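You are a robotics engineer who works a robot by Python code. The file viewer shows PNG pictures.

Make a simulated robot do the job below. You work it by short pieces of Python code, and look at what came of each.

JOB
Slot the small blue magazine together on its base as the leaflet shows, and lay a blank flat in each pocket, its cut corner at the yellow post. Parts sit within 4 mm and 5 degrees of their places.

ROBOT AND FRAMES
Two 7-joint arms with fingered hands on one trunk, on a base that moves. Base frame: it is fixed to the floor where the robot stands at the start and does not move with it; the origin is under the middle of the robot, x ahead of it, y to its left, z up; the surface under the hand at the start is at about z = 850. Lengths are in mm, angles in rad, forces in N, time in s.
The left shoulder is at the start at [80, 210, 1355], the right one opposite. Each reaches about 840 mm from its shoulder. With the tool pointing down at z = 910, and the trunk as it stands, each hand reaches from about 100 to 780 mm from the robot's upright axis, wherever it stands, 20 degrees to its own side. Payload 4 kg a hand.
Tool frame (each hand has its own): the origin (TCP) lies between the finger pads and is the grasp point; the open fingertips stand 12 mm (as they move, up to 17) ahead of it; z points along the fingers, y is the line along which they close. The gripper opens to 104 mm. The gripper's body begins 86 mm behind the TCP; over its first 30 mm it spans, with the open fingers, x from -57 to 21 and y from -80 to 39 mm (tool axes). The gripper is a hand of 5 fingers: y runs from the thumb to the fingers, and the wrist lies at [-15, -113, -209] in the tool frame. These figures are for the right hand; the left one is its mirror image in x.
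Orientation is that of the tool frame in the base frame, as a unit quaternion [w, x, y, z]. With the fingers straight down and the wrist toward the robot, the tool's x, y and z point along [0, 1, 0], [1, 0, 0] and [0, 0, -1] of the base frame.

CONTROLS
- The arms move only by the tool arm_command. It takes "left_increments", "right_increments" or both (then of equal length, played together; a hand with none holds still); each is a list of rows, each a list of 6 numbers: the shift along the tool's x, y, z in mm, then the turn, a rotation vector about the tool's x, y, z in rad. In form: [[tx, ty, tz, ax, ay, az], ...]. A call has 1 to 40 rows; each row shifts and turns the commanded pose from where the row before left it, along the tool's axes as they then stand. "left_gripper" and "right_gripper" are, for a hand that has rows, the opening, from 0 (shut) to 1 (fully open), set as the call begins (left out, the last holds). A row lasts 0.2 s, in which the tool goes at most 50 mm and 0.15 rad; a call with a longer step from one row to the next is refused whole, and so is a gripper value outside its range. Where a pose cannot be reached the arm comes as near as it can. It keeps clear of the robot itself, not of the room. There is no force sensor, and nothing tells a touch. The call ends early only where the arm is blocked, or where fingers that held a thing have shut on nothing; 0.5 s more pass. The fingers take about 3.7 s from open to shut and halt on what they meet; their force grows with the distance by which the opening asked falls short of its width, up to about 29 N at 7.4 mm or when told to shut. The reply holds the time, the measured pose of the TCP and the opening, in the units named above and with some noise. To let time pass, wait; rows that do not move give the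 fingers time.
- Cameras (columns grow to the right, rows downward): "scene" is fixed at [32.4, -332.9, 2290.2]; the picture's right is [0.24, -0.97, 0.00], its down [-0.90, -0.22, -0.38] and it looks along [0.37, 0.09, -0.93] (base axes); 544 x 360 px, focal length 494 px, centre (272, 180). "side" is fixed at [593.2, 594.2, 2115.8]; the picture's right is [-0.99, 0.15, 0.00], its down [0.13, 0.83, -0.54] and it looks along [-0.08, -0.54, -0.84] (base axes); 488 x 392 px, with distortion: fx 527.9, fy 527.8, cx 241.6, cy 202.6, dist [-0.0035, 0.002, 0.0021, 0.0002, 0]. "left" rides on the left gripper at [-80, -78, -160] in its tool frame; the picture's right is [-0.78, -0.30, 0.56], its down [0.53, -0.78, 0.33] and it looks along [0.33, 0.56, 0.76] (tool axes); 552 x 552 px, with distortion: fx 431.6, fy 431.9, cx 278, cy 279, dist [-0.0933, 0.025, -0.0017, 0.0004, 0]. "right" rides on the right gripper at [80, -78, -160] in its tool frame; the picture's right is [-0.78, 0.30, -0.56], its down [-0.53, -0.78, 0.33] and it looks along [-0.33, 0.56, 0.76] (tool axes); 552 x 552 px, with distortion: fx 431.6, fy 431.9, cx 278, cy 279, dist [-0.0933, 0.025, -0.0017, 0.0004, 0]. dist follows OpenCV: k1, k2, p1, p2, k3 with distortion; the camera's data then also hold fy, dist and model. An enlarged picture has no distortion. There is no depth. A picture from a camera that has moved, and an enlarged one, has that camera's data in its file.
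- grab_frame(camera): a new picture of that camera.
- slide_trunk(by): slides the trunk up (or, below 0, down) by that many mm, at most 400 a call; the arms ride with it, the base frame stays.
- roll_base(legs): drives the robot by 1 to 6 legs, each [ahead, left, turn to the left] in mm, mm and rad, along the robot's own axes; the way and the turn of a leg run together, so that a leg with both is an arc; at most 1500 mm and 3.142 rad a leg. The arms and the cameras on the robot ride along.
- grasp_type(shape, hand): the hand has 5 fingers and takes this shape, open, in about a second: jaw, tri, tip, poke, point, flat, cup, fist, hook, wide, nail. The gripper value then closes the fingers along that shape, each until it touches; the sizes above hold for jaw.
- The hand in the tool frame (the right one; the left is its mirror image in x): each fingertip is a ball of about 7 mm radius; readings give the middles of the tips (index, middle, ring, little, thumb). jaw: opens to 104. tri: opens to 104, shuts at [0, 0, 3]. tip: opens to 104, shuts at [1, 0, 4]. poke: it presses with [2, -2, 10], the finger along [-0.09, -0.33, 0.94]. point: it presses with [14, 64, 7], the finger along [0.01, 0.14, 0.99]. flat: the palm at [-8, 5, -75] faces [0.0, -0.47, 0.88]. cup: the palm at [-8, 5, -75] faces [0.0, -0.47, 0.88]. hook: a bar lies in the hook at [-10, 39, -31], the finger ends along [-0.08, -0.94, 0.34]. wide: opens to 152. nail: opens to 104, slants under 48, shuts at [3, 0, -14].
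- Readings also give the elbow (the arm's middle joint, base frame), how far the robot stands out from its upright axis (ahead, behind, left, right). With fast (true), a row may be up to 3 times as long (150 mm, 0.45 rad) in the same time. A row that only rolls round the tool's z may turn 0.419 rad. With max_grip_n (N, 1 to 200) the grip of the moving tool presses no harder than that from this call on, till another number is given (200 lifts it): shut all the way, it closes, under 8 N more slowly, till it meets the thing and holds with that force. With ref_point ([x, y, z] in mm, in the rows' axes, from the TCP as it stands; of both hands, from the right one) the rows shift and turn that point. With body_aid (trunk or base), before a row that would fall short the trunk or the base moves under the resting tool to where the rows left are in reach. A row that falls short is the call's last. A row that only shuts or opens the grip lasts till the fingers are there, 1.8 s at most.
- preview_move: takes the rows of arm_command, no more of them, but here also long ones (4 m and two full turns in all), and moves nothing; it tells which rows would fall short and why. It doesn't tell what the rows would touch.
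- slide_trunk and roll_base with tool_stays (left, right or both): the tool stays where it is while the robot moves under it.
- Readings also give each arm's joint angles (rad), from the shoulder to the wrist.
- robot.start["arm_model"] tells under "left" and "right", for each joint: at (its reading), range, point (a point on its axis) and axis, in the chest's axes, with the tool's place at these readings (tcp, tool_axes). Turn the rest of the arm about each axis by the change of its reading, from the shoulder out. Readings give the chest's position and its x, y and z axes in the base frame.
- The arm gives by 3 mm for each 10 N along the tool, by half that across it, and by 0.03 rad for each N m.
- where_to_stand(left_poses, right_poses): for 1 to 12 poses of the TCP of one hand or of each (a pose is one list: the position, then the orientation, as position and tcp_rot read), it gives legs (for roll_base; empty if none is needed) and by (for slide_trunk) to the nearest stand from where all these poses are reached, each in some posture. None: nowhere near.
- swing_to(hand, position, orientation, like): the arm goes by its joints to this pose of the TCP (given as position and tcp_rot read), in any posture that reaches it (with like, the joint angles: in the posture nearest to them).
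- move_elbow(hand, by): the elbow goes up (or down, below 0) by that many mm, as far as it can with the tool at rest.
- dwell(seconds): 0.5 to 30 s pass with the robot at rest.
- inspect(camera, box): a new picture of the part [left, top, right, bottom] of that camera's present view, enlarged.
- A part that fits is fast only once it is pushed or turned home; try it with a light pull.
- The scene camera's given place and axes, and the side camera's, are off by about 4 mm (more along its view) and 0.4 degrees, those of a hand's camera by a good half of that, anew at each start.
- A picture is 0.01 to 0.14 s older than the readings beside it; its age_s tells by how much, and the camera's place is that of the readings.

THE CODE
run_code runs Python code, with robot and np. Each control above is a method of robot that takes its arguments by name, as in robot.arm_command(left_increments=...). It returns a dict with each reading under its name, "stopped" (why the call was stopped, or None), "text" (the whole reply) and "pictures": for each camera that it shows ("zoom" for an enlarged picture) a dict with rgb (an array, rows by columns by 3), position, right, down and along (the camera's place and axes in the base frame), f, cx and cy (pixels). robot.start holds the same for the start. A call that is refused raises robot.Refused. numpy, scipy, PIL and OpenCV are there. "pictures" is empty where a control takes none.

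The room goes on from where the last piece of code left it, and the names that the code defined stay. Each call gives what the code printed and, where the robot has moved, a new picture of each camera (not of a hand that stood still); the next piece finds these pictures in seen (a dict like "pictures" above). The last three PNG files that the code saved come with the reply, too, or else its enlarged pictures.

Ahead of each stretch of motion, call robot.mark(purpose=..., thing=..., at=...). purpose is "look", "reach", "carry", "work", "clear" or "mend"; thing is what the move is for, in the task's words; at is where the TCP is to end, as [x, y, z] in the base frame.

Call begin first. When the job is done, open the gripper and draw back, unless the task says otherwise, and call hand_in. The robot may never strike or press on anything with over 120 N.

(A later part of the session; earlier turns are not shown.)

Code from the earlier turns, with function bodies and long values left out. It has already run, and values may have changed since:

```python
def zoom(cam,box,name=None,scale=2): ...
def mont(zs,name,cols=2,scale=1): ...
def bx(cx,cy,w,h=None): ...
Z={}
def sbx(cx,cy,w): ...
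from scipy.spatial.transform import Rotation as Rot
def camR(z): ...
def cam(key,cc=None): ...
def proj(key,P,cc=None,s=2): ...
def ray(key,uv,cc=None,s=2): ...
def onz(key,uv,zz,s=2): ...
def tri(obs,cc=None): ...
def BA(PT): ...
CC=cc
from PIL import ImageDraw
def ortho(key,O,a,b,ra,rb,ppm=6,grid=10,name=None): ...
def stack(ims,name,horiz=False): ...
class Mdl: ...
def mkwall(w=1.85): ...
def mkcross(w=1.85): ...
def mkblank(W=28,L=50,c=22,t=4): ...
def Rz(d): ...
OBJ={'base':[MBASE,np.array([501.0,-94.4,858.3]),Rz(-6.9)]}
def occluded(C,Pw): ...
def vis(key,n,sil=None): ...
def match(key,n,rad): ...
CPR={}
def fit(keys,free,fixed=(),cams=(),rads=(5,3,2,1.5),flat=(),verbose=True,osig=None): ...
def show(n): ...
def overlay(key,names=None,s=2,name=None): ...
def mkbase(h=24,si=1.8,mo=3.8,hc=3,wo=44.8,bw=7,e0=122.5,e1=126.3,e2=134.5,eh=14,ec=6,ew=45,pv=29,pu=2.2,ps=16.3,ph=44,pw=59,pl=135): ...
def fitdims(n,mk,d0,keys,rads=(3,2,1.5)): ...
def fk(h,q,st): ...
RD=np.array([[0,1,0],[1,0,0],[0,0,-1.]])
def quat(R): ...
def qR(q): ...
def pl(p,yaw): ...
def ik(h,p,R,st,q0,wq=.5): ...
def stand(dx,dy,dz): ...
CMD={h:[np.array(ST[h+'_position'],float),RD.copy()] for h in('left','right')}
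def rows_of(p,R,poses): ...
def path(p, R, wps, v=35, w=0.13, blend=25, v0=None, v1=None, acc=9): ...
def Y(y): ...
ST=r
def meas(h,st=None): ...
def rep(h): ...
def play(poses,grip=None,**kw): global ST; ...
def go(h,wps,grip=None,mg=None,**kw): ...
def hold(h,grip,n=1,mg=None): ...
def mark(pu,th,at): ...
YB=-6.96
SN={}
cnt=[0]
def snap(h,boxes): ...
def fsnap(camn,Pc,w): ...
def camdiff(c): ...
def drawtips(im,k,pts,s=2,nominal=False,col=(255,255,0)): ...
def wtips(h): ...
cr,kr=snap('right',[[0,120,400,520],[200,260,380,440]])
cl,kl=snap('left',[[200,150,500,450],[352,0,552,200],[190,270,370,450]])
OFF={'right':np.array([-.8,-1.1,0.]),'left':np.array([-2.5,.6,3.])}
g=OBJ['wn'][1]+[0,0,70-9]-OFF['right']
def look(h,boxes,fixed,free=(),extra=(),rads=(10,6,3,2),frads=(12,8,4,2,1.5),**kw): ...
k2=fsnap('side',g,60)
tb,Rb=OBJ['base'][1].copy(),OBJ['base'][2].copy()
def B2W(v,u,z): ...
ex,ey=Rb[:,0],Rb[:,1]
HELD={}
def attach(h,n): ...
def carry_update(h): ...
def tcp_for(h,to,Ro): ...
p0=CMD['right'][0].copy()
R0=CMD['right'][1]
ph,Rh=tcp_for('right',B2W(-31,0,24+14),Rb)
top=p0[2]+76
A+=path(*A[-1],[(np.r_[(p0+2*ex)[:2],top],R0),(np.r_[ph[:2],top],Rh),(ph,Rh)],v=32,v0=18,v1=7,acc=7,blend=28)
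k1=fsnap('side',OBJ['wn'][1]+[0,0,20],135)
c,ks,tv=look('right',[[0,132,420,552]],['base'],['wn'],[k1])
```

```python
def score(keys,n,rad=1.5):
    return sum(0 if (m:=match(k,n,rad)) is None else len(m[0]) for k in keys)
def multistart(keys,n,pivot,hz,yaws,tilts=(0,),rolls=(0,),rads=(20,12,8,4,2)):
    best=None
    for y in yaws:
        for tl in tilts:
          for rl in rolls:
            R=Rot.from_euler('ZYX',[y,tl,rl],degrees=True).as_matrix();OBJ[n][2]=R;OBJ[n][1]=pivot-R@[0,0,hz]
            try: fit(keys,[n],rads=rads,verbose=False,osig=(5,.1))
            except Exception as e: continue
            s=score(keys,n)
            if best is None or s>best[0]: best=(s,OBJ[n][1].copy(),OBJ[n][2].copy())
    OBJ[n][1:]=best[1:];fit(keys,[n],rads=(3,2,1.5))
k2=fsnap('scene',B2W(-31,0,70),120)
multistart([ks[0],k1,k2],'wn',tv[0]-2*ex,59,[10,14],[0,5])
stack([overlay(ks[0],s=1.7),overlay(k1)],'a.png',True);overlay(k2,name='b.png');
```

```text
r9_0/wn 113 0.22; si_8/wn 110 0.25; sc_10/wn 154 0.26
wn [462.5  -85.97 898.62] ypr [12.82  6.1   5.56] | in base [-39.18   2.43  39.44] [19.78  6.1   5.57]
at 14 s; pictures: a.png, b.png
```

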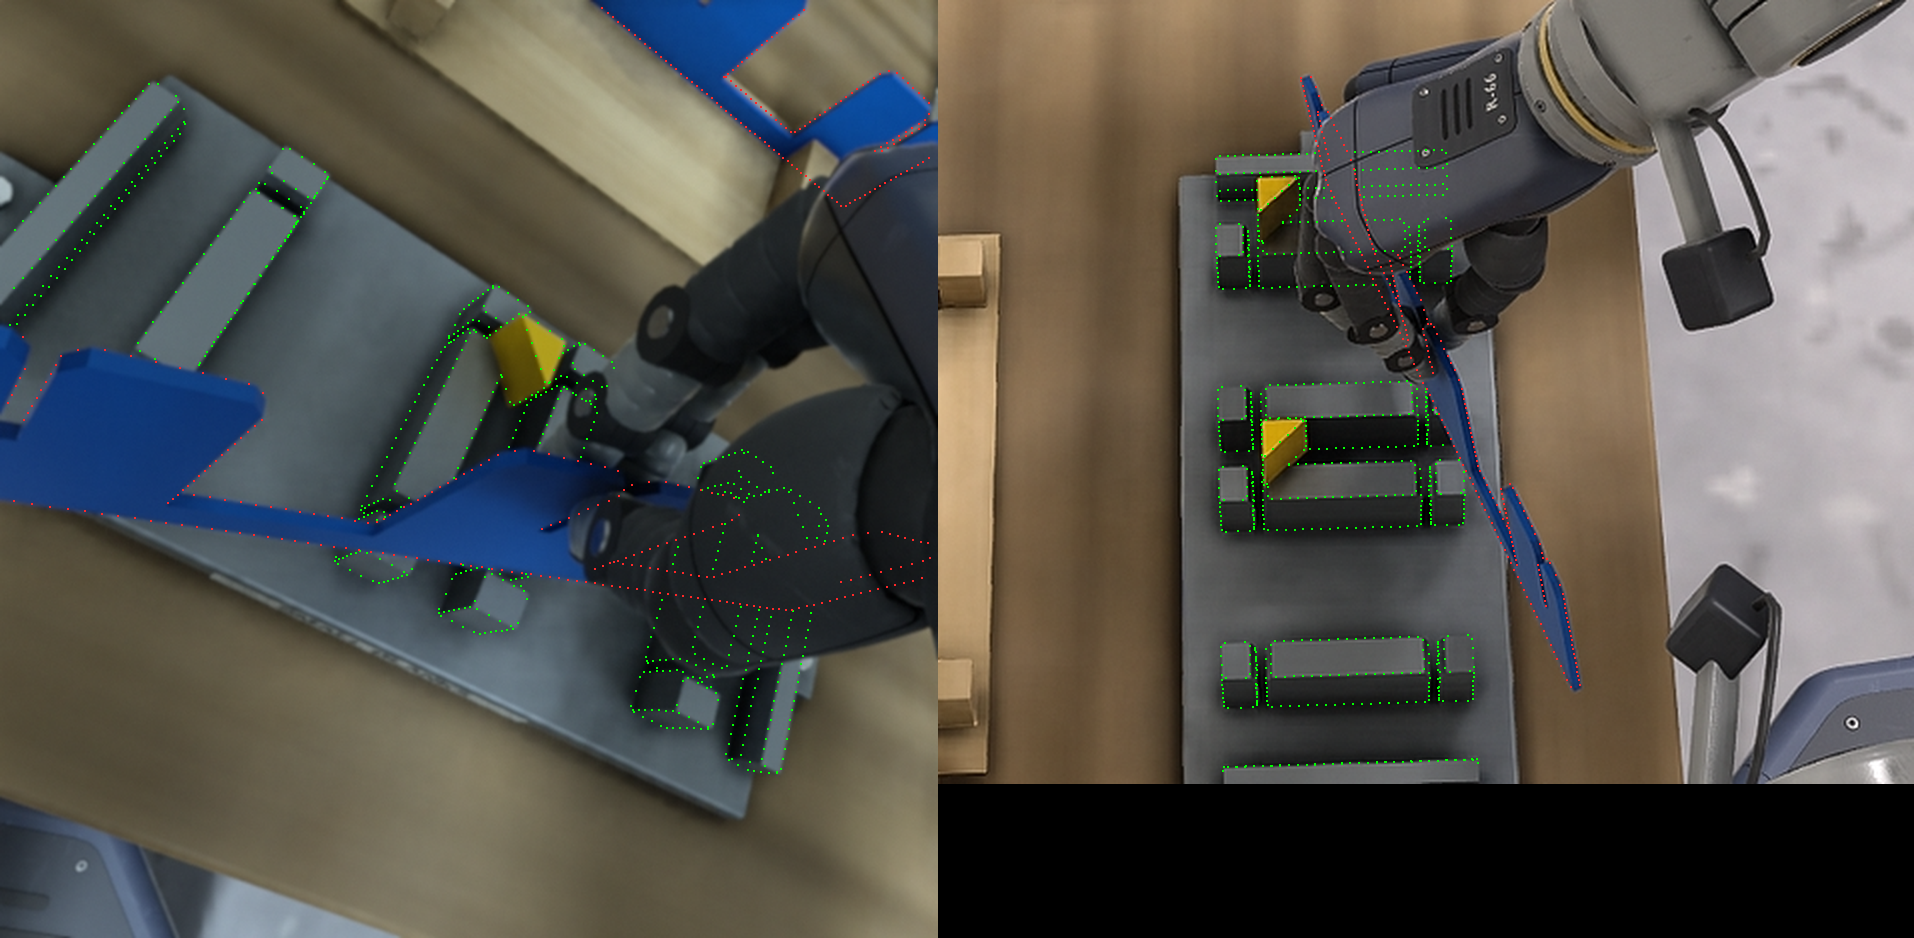

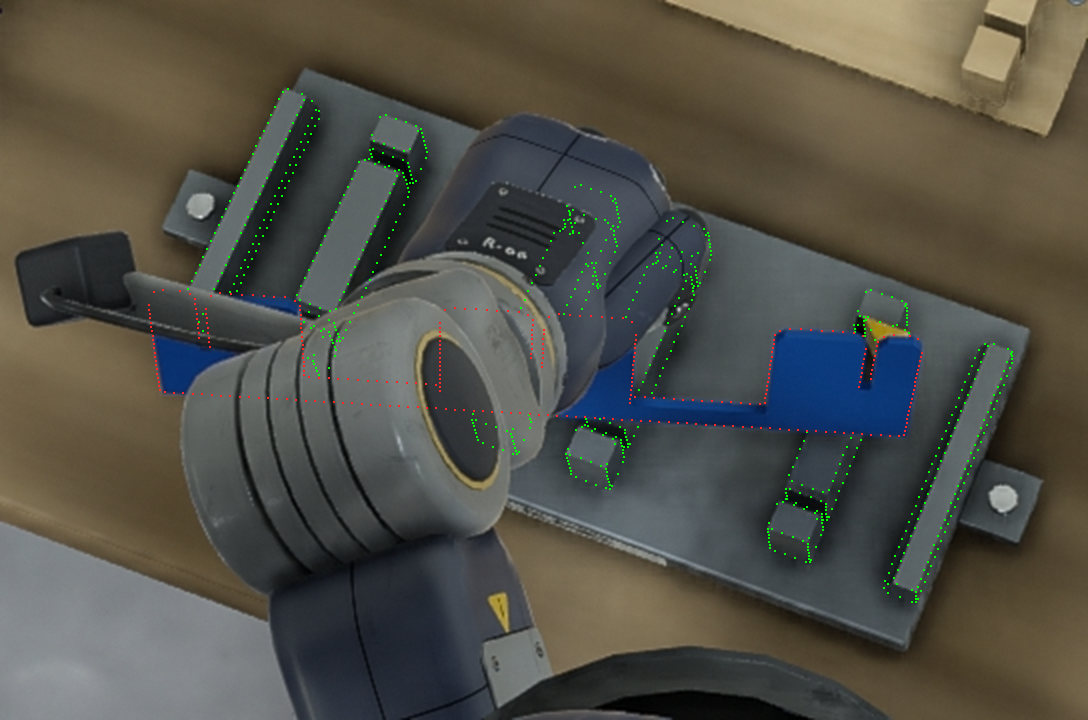

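```python
attach('right','wn')
ph,Rh=tcp_for('right',B2W(-31,0,24+8),Rb)
A=path(*CMD['right'],[(ph,Rh)],v=20,w=.09,acc=7)
pv=robot.preview_move(right_increments=rows_of(*CMD['right'],A))['text'];print(ph,pv)
assert 'every row' in pv
mark('carry','near long wall',ph)
play({'right':A});carry_update('right')
def lookwall(n,fixed=('base',),pic=True):
    k1=fsnap('side',OBJ[n][1]+[0,0,20],135);k2=fsnap('scene',OBJ[n][1]+[0,0,30],120)
    c,ks,tv=look('right',[[0,132,420,552]],list(fixed),[n],[k1,k2],osig=(5,.1),frads=(8,4,2,1.5))
    if pic: stack([overlay(ks[0],s=1.42),overlay(k1)],'a.png',True)
    return ks+[k1,k2]
KK=lookwall('wn')
```

```text
in hand [  2.21 -11.16  59.78]
[473.61 -89.77 951.94] every row is in reach
right fingertips at the last pose, as now bent (base frame): [[476.0, -84.0, 949.0], [475.0, -100.0, 950.0], [451.0, -104.0, 1017.0], [443.0, -113.0, 1024.0], [464.0, -91.0, 950.0]]
t 15.6 rows 7 stopped None
>> right joints allow a turn about the tool's z of: [0.349, -5.236]
right pos [471.7 -90.8 953.2] err [-1.91 -1.03  1.26] rot err deg [-0.01  0.03 -0.14] open 0.0 
  tips [[2.8, 4.7, 4.1], [-11.3, 5.3, 3.3], [-25.0, -3.5, -65.8], [-36.7, -5.5, -70.6], [-1.7, -5.9, 2.1]] 
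  q [0.112, -0.087, -1.018, 1.854, -0.848, -1.63, 1.216] elbow [161.2, -252.2, 1056.0] chest [121.7, -28.6, 1355.4]
r13_0/base 324 0.30
cam r13 [-0.63  0.75  0.96] [ 0.17 -0.16 -0.03]
r13 cam shift [-0.19 -0.25 -1.34] rot [ 0.11 -0.08  0.2 ] tcp by vision [472.15 -90.62 951.7 ] -meas [ 0.45  0.18 -1.5 ] -cmd [-1.47 -0.85 -0.24]
r13_0/wn 10 0.87; si_11/wn 21 0.17; sc_12/wn 15 0.08
wn [472.68 -86.6  885.1 ] ypr [-16.56   1.9   -3.02] | in base [-28.99   3.03  25.92] [-9.6   1.89 -3.01]
at 16 s; pictures: scene, right, side, a.png
```

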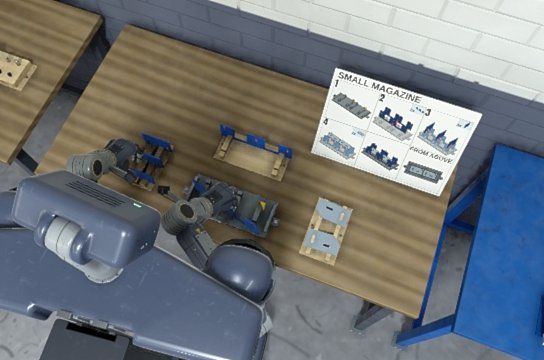

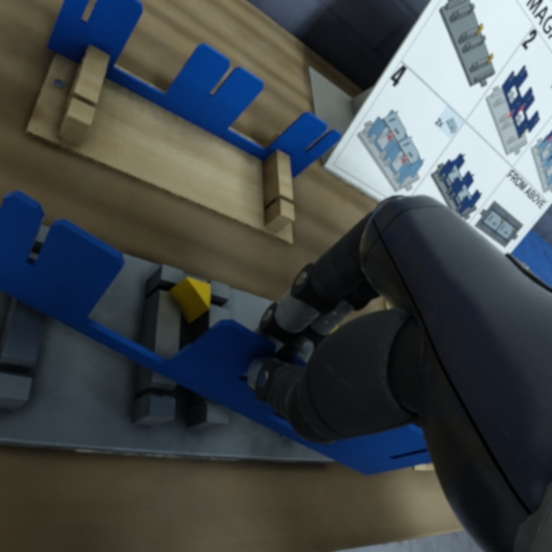

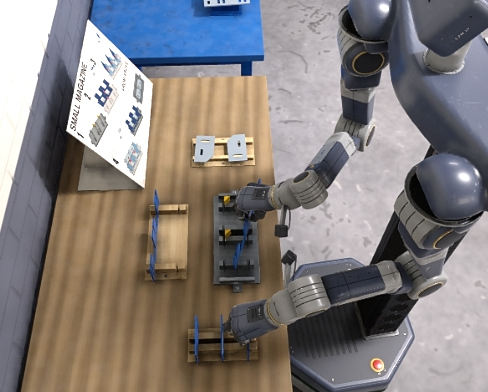

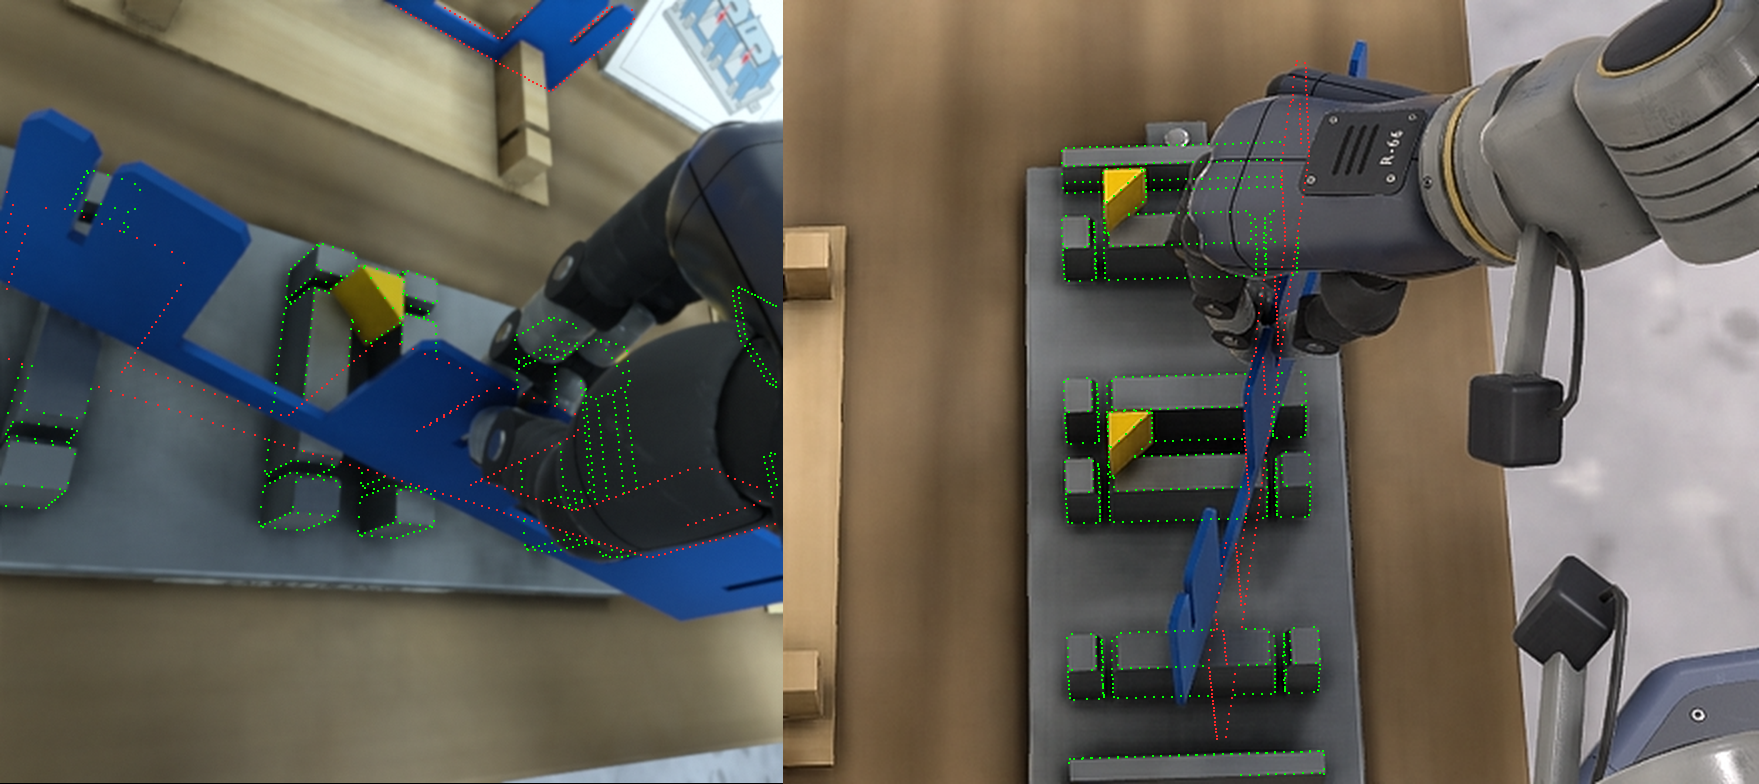

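```python
multistart(KK,'wn',np.array([471.5,-90.6,951.7]),59,[-25],[0,-5],[0])
ST=robot.dwell(seconds=1.0);rep('right')
KK=lookwall('wn')
k2=fsnap('side',meas('right')[0],50);c,ks=snap('right',[[210,280,350,420]])
stack([overlay(ks[0],['wn'],s=1.42),overlay(k2,['wn'])],'b.png',True)
```

```text
r13_0/wn 159 0.30; si_11/wn 131 0.24; sc_12/wn 125 0.60
wn [468.75 -92.58 892.11] ypr [-24.97   0.82  -2.2 ] | in base [-32.16  -3.38  32.93] [-18.01   0.82  -2.19]
right pos [471.9 -90.7 953.2] err [-1.71 -0.93  1.26] rot err deg [-0.08  0.14  0.11] open 0.0 
  tips [[4.8, 5.0, 4.0], [-8.6, 3.6, 3.2], [-25.0, -3.5, -65.8], [-36.7, -5.5, -70.6], [2.5, -7.5, 1.6]] 
  q [0.112, -0.086, -1.018, 1.854, -0.845, -1.63, 1.215] elbow [161.2, -252.2, 1056.0] chest [121.7, -28.6, 1355.4]
r16_0/base 321 0.29
cam r16 [-0.32  0.67  1.19] [ 0.14 -0.25 -0.  ]
r16 cam shift [-0.07 -0.62 -1.26] rot [ 0.2  -0.07  0.19] tcp by vision [472.41 -90.65 951.56] -meas [ 0.51  0.05 -1.64] -cmd [-1.21 -0.87 -0.39]
r16_0/wn 22 0.39; si_14/wn 39 0.23; sc_15/wn 8 0.52
wn [472.43 -92.02 890.09] ypr [-27.61   0.75  -2.12] | in base [-28.58  -2.37  30.9 ] [-20.65   0.75  -2.1 ]
at 17 s; pictures: scene, side, a.png, b.png
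```

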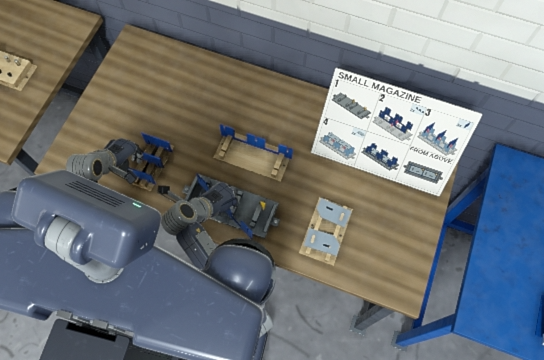

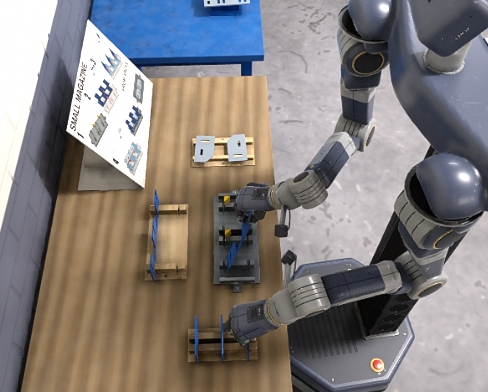

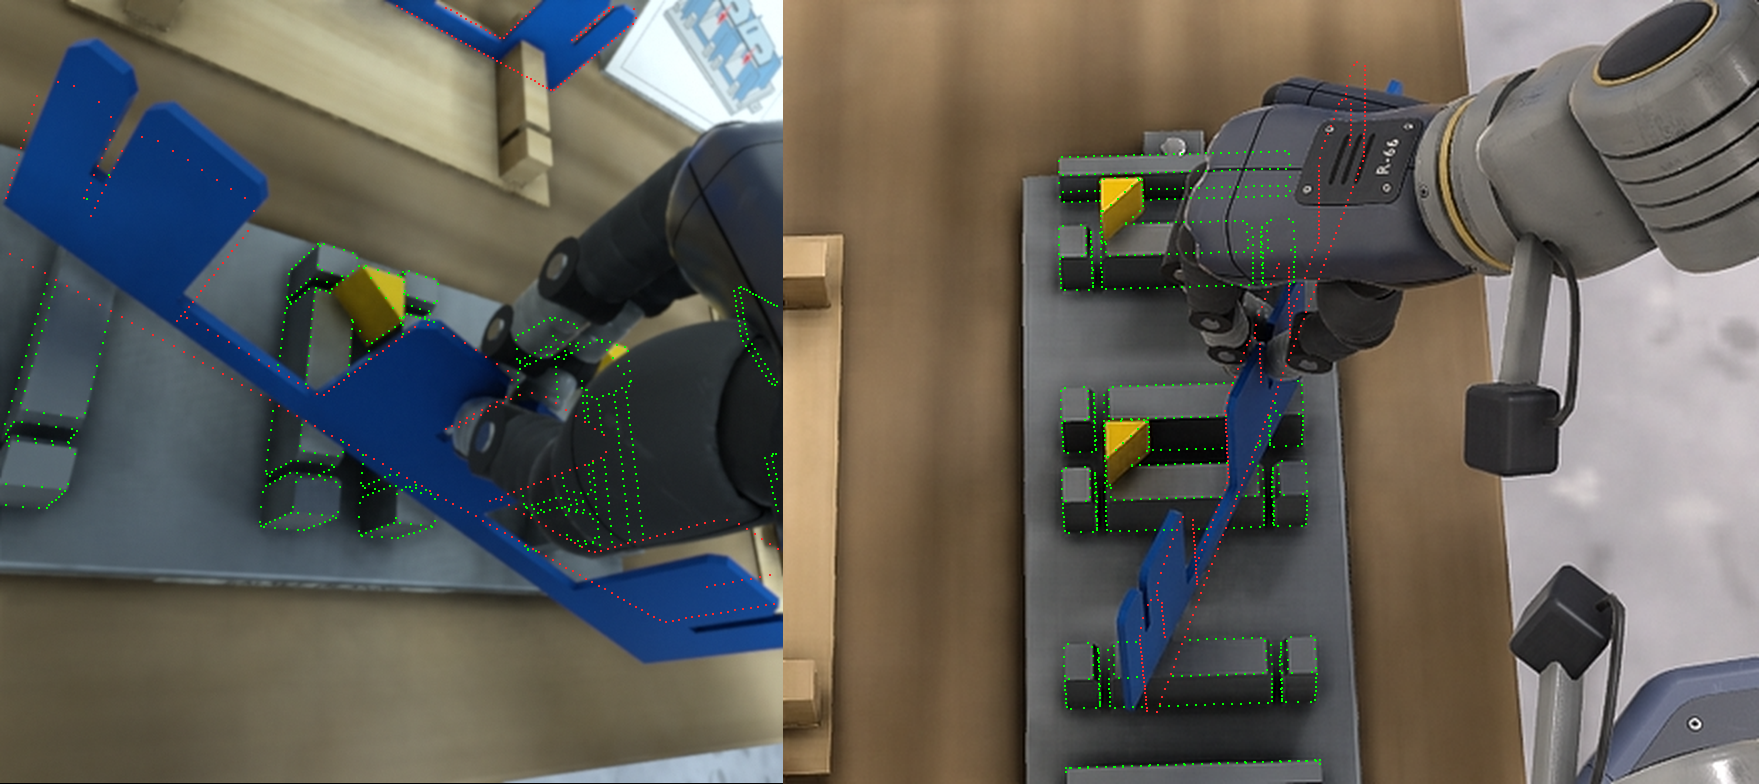

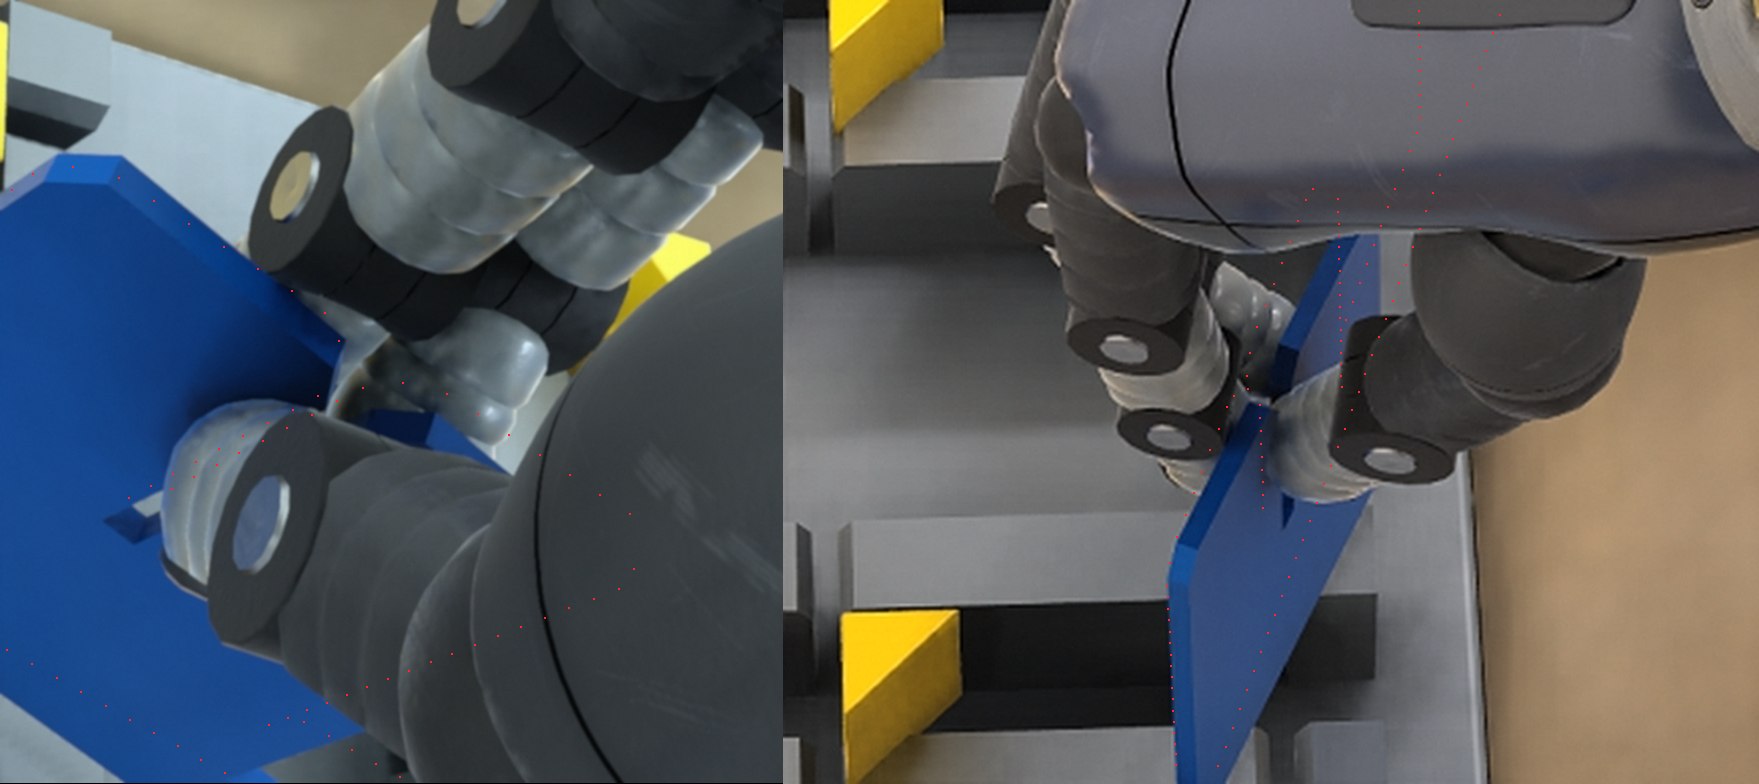

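```python
def watch(h,n=4,dt=.5):
    global ST
    for i in range(n):
        ST=robot.dwell(seconds=dt);T=np.array(ST[h+'_fingertips']);d=T[1]-T[0]
        print(ST['clock'],T[0],T[1],T[4],'yaw',round(np.degrees(np.arctan2(d[1],abs(d[0]))),1))
watch('right',4)
```

```text
17.1 [3.2 4.3 3.8] [-7.3  3.3  1.7] [ 0.8 -7.5  2.6] yaw -5.4
17.6 [8.7 2.4 4.5] [-7.7  4.3  3.1] [ 0.  -8.1  1.8] yaw 6.6
18.1 [8.  1.9 2.8] [-9.6  5.3  2.9] [-3.9 -7.6  2.1] yaw 10.9
18.6 [9.9 2.4 4. ] [-11.2   5.    3. ] [-3.3 -9.   1.5] yaw 7.0
at 19 s; pictures: scene, side
```

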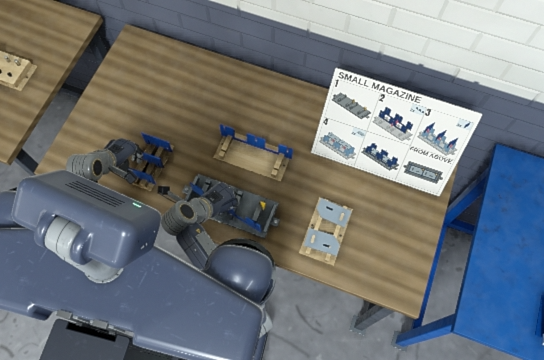

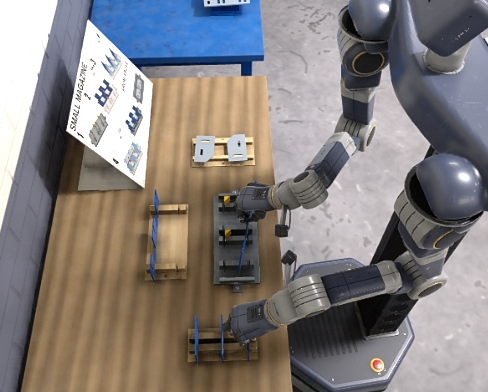

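```python
def lookwall(n,fixed=('base',),pic=True,search=(0,-8,8,-16,16),h='right'):
    k1=fsnap('side',OBJ[n][1]+[0,0,20],135);k2=fsnap('scene',OBJ[n][1]+[0,0,30],120)
    c,ks,tv=look(h,[[0,132,420,552]],list(fixed));K=ks+[k1,k2]
    t0,R0=OBJ[n][1].copy(),OBJ[n][2].copy();piv=t0+R0@[0,0,58];best=None
    for y in search:
        OBJ[n][2]=Rz(y)@R0;OBJ[n][1]=piv-OBJ[n][2]@[0,0,58]
        try: fit(K,[n],rads=(16,10,6,3,2),verbose=False,osig=(5,.1))
        except Exception: continue
        s=score(K,n)
        if best is None or s>best[0]: best=(s,OBJ[n][1].copy(),OBJ[n][2].copy())
        if s>280: break
    OBJ[n][1:]=best[1:];fit(K,[n],rads=(2,1.5))
    print('  in tool',(OBJ[n][1]+OBJ[n][2]@[0,0,70]-tv[0])@tv[1],Rot.from_matrix(RD@tv[1].T@OBJ[n][2]).as_euler('ZYX',degrees=True))
    if pic: stack([overlay(ks[0],s=1.42),overlay(k1)],'a.png',True)
    return K
OBJ['wn'][2]=Rz(10)@OBJ['wn'][2]
KK=lookwall('wn',pic=False)
e=Rot.from_matrix(RD@CMD['right'][1].T@OBJ['wn'][2]).as_euler('ZYX',degrees=True);print(e)
Rh=Rb@Rot.from_euler('X',-e[2],degrees=True).as_matrix()@RD
ph=CMD['right'][0]+[0,0,0.]
mark('mend','near long wall',ph)
go('right',[(ph,Rh)],mg=8,v=20,w=.09,acc=7)
watch('right',3)
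OBJ['wn'][2]=Rb.copy()
KK=lookwall('wn')
```

```text
r21_0/base 342 0.26
cam r21 [-1.37  0.72 -0.01] [ 0.1  -0.28 -0.01]
r21 cam shift [-0.46  0.93 -1.15] rot [ 0.24 -0.02  0.18] tcp by vision [470.76 -88.52 951.46] -meas [-0.04  1.68 -1.64] -cmd [-2.85  1.25 -0.48]
r21_0/wn 160 0.16; si_19/wn 118 0.12; sc_20/wn 172 0.20
wn [470.07 -92.06 891.61] ypr [-18.96  -2.67  -0.62] | in base [-30.92  -2.7   32.43] [-12.    -2.67  -0.61]
  in tool [ -3.67  -1.03 -10.12] [7.73 4.44 3.24]
[7.87 4.45 3.56]
t 20.2 rows 6 stopped None
>> right joints allow a turn about the tool's z of: [0.698, -4.538]
right pos [470.8 -89.1 952. ] err [-2.81  0.67  0.06] rot err deg [-0.08  0.02 -0.1 ] open 0.0 
  tips [[7.8, 3.0, 4.0], [-9.4, 3.6, 2.8], [-25.0, -3.5, -65.8], [-36.7, -5.5, -70.6], [1.0, -9.9, 2.8]] 
  q [0.182, -0.202, -0.855, 1.976, -0.632, -1.386, 0.703] elbow [123.1, -241.7, 1062.5] chest [121.5, -28.7, 1355.5]
20.7 [7.8 3.  4. ] [-9.4  3.6  2.8] [ 1.  -9.9  2.8] yaw 2.0
21.2 [7.8 3.  4. ] [-9.4  3.6  2.8] [ 1.  -9.9  2.8] yaw 2.0
21.7 [7.8 3.  4. ] [-7.9  3.5  2.7] [ 2.  -9.7  2.9] yaw 1.8
r24_0/base 345 0.25
cam r24 [-1.58  0.69  0.93] [-0.06 -0.29 -0.11]
r24 cam shift [-0.43  0.49 -1.85] rot [0.17 0.22 0.13] tcp by vision [470.08 -87.79 949.6 ] -meas [-0.82  1.11 -2.4 ] -cmd [-3.53  1.98 -2.34]
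r24_0/wn 191 0.20; si_22/wn 136 0.15; sc_23/wn 193 0.24
wn [465.71 -86.22 889.21] ypr [-8.15  3.16  0.93] | in base [-35.95   2.57  30.03] [-1.19  3.16  0.94]
  in tool [-0.76 -0.71 -9.46] [-0.88  3.12  4.43]
at 22 s; pictures: scene, right, side, a.png
```

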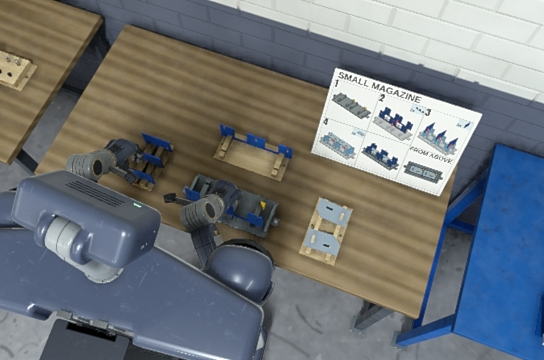

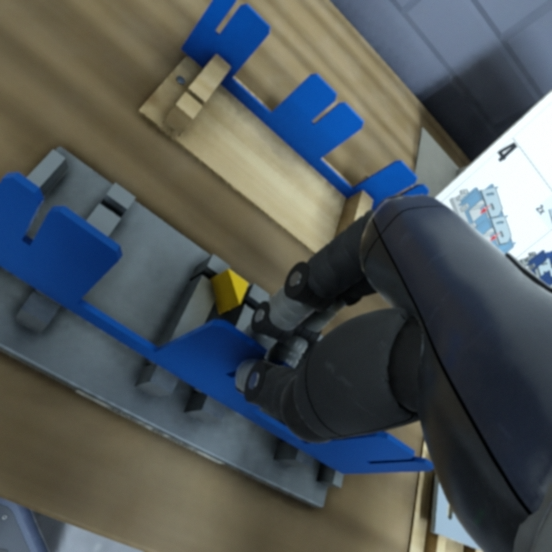

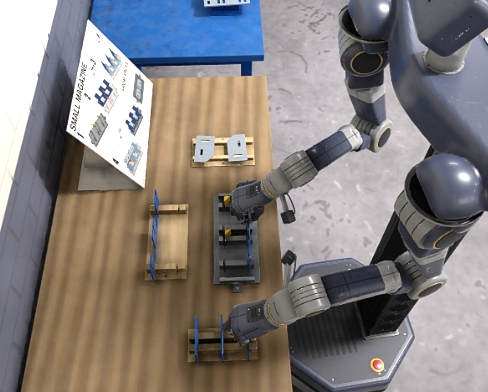

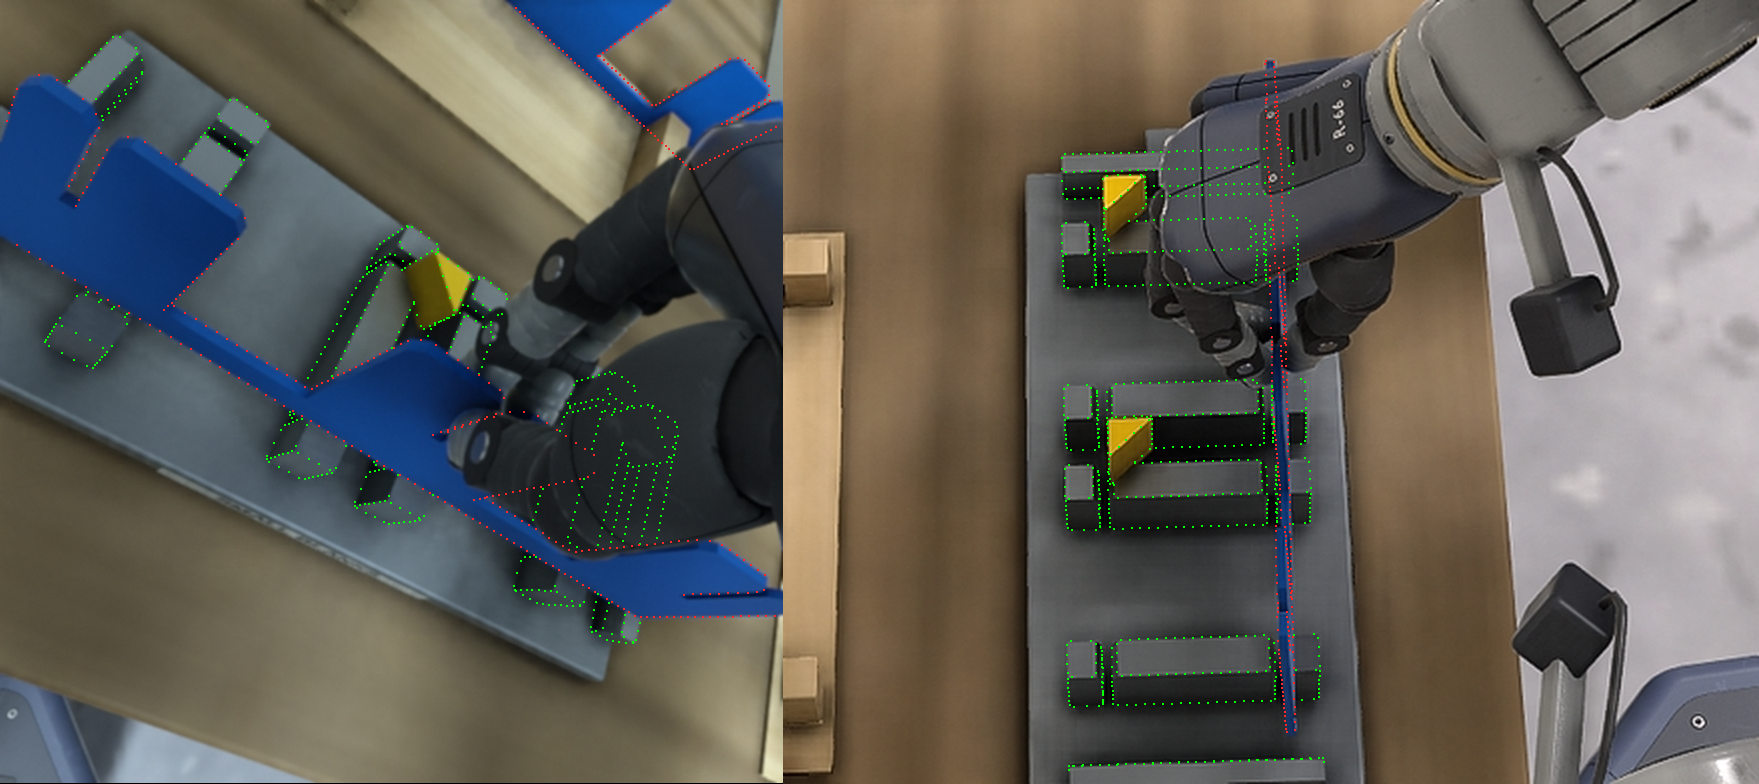

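```python
attach('right','wn')
ph,Rh=tcp_for('right',B2W(-31,0,24+2),Rb)
mark('carry','near long wall',ph)
go('right',[(ph,Rh)],v=8,w=.03,acc=5);carry_update('right')
KK=lookwall('wn')
```

```text
in hand [ 6.47 -8.27 62.46]
t 22.6 rows 3 stopped None
>> right joints allow a turn about the tool's z of: [0.698, -4.712]
right pos [473.1 -92.  949.9] err [-1.88 -0.69  1.59] rot err deg [-0.05  0.22 -0.18] open 0.0 
  tips [[7.8, 3.0, 4.0], [-9.1, 3.9, 3.0], [-25.0, -3.5, -65.8], [-36.7, -5.5, -70.6], [2.0, -9.7, 2.9]] 
  q [0.162, -0.244, -0.833, 1.967, -0.695, -1.311, 0.702] elbow [110.8, -240.9, 1069.4] chest [121.5, -28.6, 1355.5]
r27_0/base 389 0.25
cam r27 [-1.2   0.72  1.42] [ 0.07 -0.11  0.01]
r27 cam shift [-0.04 -0.09 -2.  ] rot [ 0.11 -0.    0.08] tcp by vision [473.2  -91.71 947.72] -meas [ 0.1   0.29 -2.18] -cmd [-1.77 -0.4  -0.59]
r27_0/wn 200 0.22; si_25/wn 133 0.11; sc_26/wn 192 0.18
wn [470.59 -89.01 886.11] ypr [-7.81 -0.13 -0.33] | in base [-30.77   0.39  26.93] [-0.85 -0.13 -0.32]
  in tool [ 2.14 -2.59 -8.73] [-1.76  2.93  4.11]
at 23 s; pictures: scene, side, a.png
```

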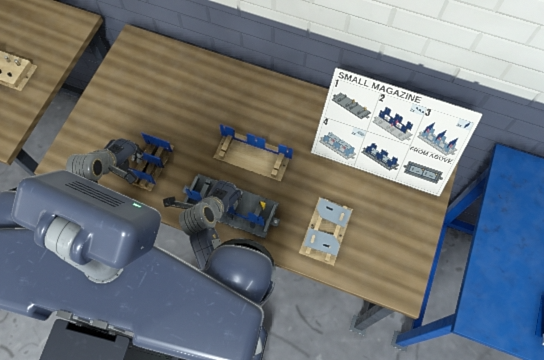

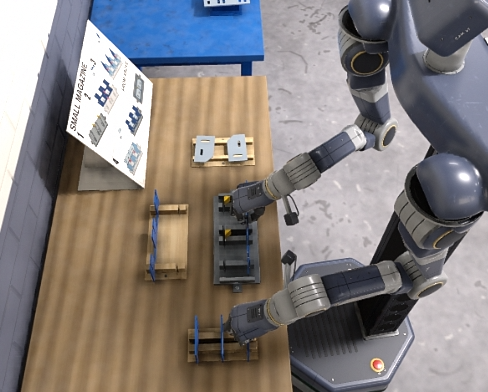

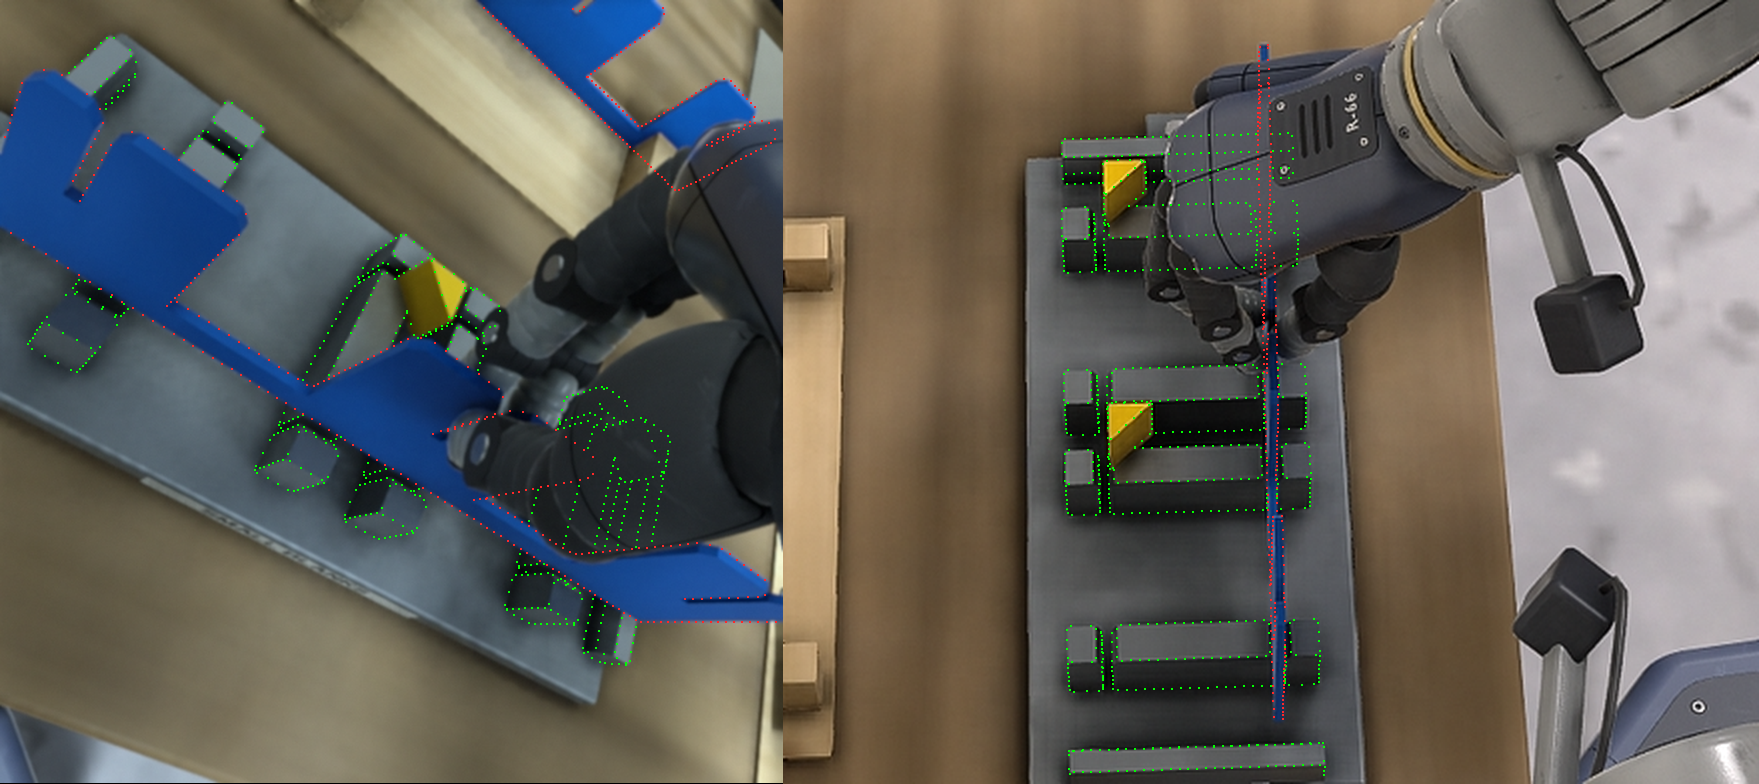

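```python
def inbase(n): return (OBJ[n][1]-tb)@Rb,Rot.from_matrix(Rb.T@OBJ[n][2]).as_euler('ZYX',degrees=True)
attach('right','wn')
W=[tcp_for('right',B2W(-31,0,z),Rb) for z in(25.5,23,20,17)]
mark('work','near long wall',tcp_for('right',B2W(-31,0,0),Rb)[0])
play({'right':W});carry_update('right')
KK=lookwall('wn')
t,e=inbase('wn')
if t[2]<20.5 and abs(t[0]+31)<1 and abs(e[2])<1.5:
    attach('right','wn')
    go('right',[tcp_for('right',B2W(-31,0,-1.2),Rb)],v=6,v0=4,v1=3,acc=2);carry_update('right')
    KK=lookwall('wn')
```

```text
in hand [ 6.78 -7.98 61.51]
t 23.8 rows 4 stopped None
>> right joints allow a turn about the tool's z of: [0.698, -4.712]
right pos [471.9 -91.9 939.1] err [-2.94  0.07  0.74] rot err deg [-0.07  0.31  0.03] open 0.0 
  tips [[7.8, 3.0, 4.0], [-9.1, 3.9, 3.0], [-25.0, -3.5, -65.8], [-36.7, -5.5, -70.6], [2.0, -9.7, 2.9]] 
  q [0.157, -0.272, -0.799, 1.95, -0.686, -1.25, 0.686] elbow [103.2, -238.9, 1068.5] chest [121.5, -28.7, 1355.5]
r30_0/base 360 0.21
cam r30 [-1.88  1.06  1.22] [ 0.02 -0.2  -0.09]
r30 cam shift [-0.56  0.36 -2.39] rot [0.12 0.13 0.14] tcp by vision [471.24 -91.05 936.34] -meas [-0.66  0.85 -2.76] -cmd [-3.59  0.92 -2.02]
r30_0/wn 178 0.21; si_28/wn 111 0.10; sc_29/wn 176 0.20
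wn [469.93 -88.98 875.83] ypr [-6.94 -0.78 -0.53] | in base [-31.44   0.34  16.65] [ 0.02 -0.78 -0.52]
  in tool [ 1.92 -1.98 -9.75] [-2.09  1.94  3.62]
in hand [ 7.16 -8.42 61.81]
t 24.9 rows 5 stopped None
>> right joints allow a turn about the tool's z of: [0.873, -4.538]
right pos [474.9 -93.3 923.7] err [-1.11 -0.27  3.29] rot err deg [-0.19 -0.26  0.05] open 0.0 
  tips [[7.8, 3.0, 4.0], [-9.1, 3.9, 3.0], [-25.0, -3.5, -65.8], [-36.7, -5.5, -70.6], [2.0, -9.7, 2.9]] 
  q [0.161, -0.291, -0.764, 1.908, -0.679, -1.18, 0.693] elbow [99.9, -239.3, 1074.0] chest [121.4, -28.6, 1355.6]
r33_0/base 365 0.23
cam r33 [-0.11 -0.1   0.96] [ 0.09 -0.22 -0.14]
r33 cam shift [ 0.58 -0.29 -0.72] rot [0.12 0.1  0.23] tcp by vision [475.61 -92.98 922.65] -meas [ 0.71  0.32 -1.05] -cmd [-0.4   0.05  2.25]
r33_0/wn 161 0.22; si_31/wn 161 0.15; sc_32/wn 163 0.17
wn [469.86 -89.89 859.66] ypr [-6.99  1.23 -0.03] | in base [-31.39  -0.57   0.48] [-0.03  1.23 -0.02]
  in tool [ 2.11 -4.18 -7.33] [-2.11  3.79  3.64]
at 25 s; pictures: scene, right, side, a.png
```

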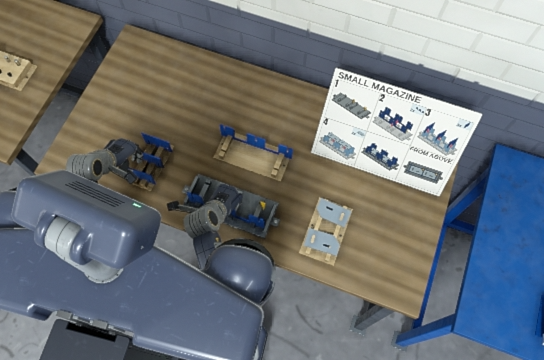

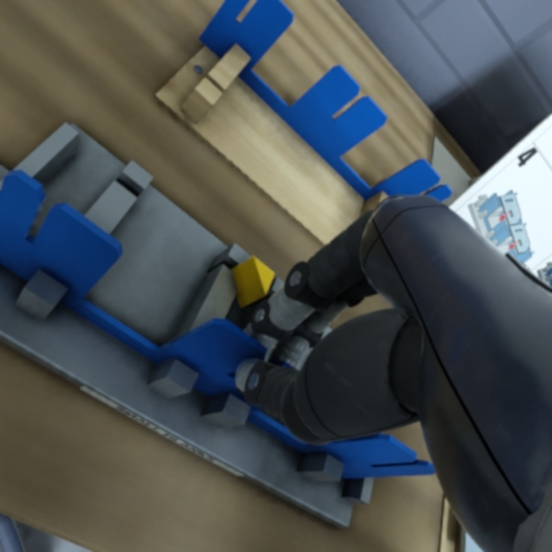

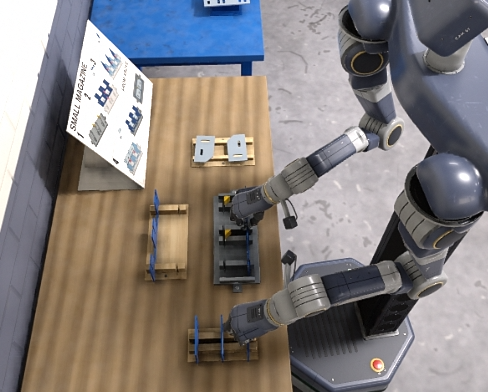

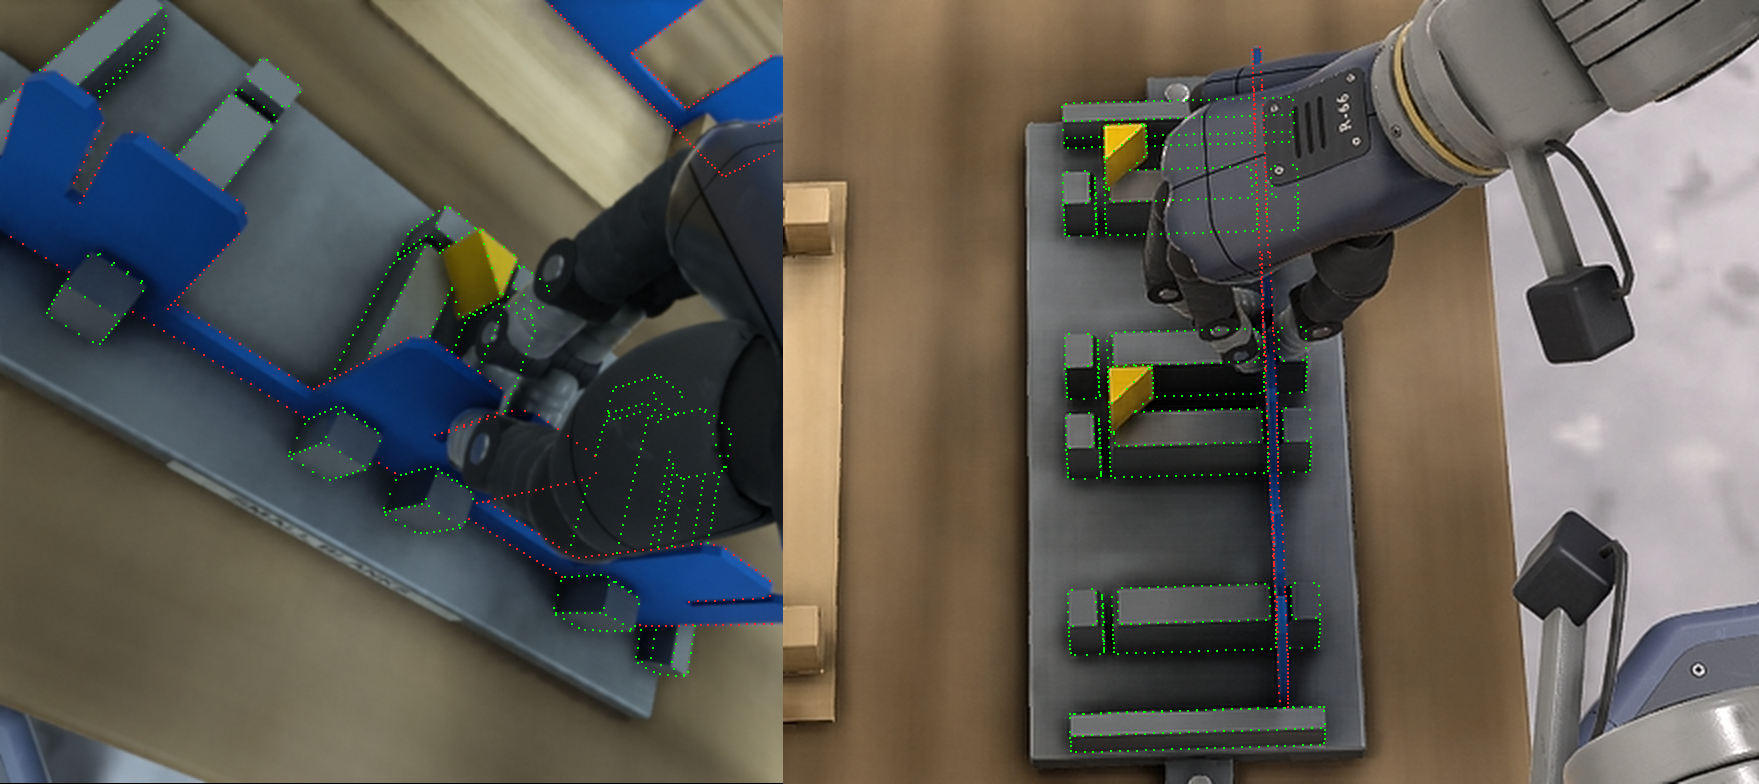

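```python
p0,R0=CMD['right']
mark('clear','near long wall',p0+[0,0,40])
hold('right',.22)
OFF['right']=np.array([-.8,-.9,-1.])
g=OBJ['wf'][1]+[0,0,70-8]+2.5*ex-OFF['right']
mark('reach','far long wall',g)
go('right',[(p0+[0,0,52],R0),(g+[0,0,58],Y(YB-.2)),(g,Y(YB-.2))],v=38,acc=9,blend=26)
c,ks,tv=look('right',[[0,100,420,520]],['wf'])
print('tcp rel wall',(tv[0]-OBJ['wf'][1])@Rb)
k1=fsnap('side',OBJ['wn'][1]+[0,0,20],135);k2=fsnap('scene',OBJ['wn'][1]+[0,0,30],120)
fit([k1,k2],['wn'],rads=(4,2,1.5))
```

```text
t 26.4 rows 1 stopped None
>> right joints allow a turn about the tool's z of: [0.873, -4.538]
right pos [474.  -93.5 920. ] err [-2.01 -0.47 -0.41] rot err deg [-0.1  -0.18 -0.03] open 22.5 
  tips [[8.7, 18.0, 4.2], [-8.5, 18.5, 4.0], [-25.3, -5.5, -56.8], [-37.3, -7.9, -63.1], [0.6, -20.2, 2.9]] 
  q [0.161, -0.291, -0.763, 1.902, -0.679, -1.176, 0.693] elbow [99.9, -239.3, 1074.0] chest [121.3, -28.6, 1355.5]
t 29.4 rows 13 stopped None
>> right joints allow a turn about the tool's z of: [1.396, -1.92]
right pos [ 716.2 -120.1  917.2] err [-1.73 -1.65 -0.1 ] rot err deg [-0.07  0.25  0.27] open 22.5 
  tips [[8.7, 18.0, 4.2], [-8.5, 18.5, 4.0], [-25.2, -6.8, -55.6], [-36.4, -7.9, -62.5], [-0.1, -19.2, 2.9]] 
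  q [0.131, 0.559, -0.693, 1.183, -0.058, -1.114, 0.709] elbow [342.0, -273.8, 1094.4] chest [121.6, -30.6, 1354.1]
r34_0/wf 167 0.13
cam r34 [-0.2   0.87  1.68] [ 0.08 -0.17 -0.03]
r34 cam shift [ 0.09 -0.9  -1.67] rot [0.14 0.02 0.12] tcp by vision [ 716.41 -120.45  915.27] -meas [ 0.21 -0.35 -1.93] -cmd [-1.52 -1.99 -2.03]
tcp rel wall [ 1.92 -1.19 60.97]
si_35/wn 196 0.13; sc_36/wn 176 0.18
wn [469.84 -89.92 859.79] ypr [-6.98  0.1  -0.13] | in base [-31.41  -0.6    0.61] [-0.02  0.1  -0.12]
at 29 s; pictures: scene, right, side, 121_zoom.png, 122_zoom.png, 123_zoom.png
```

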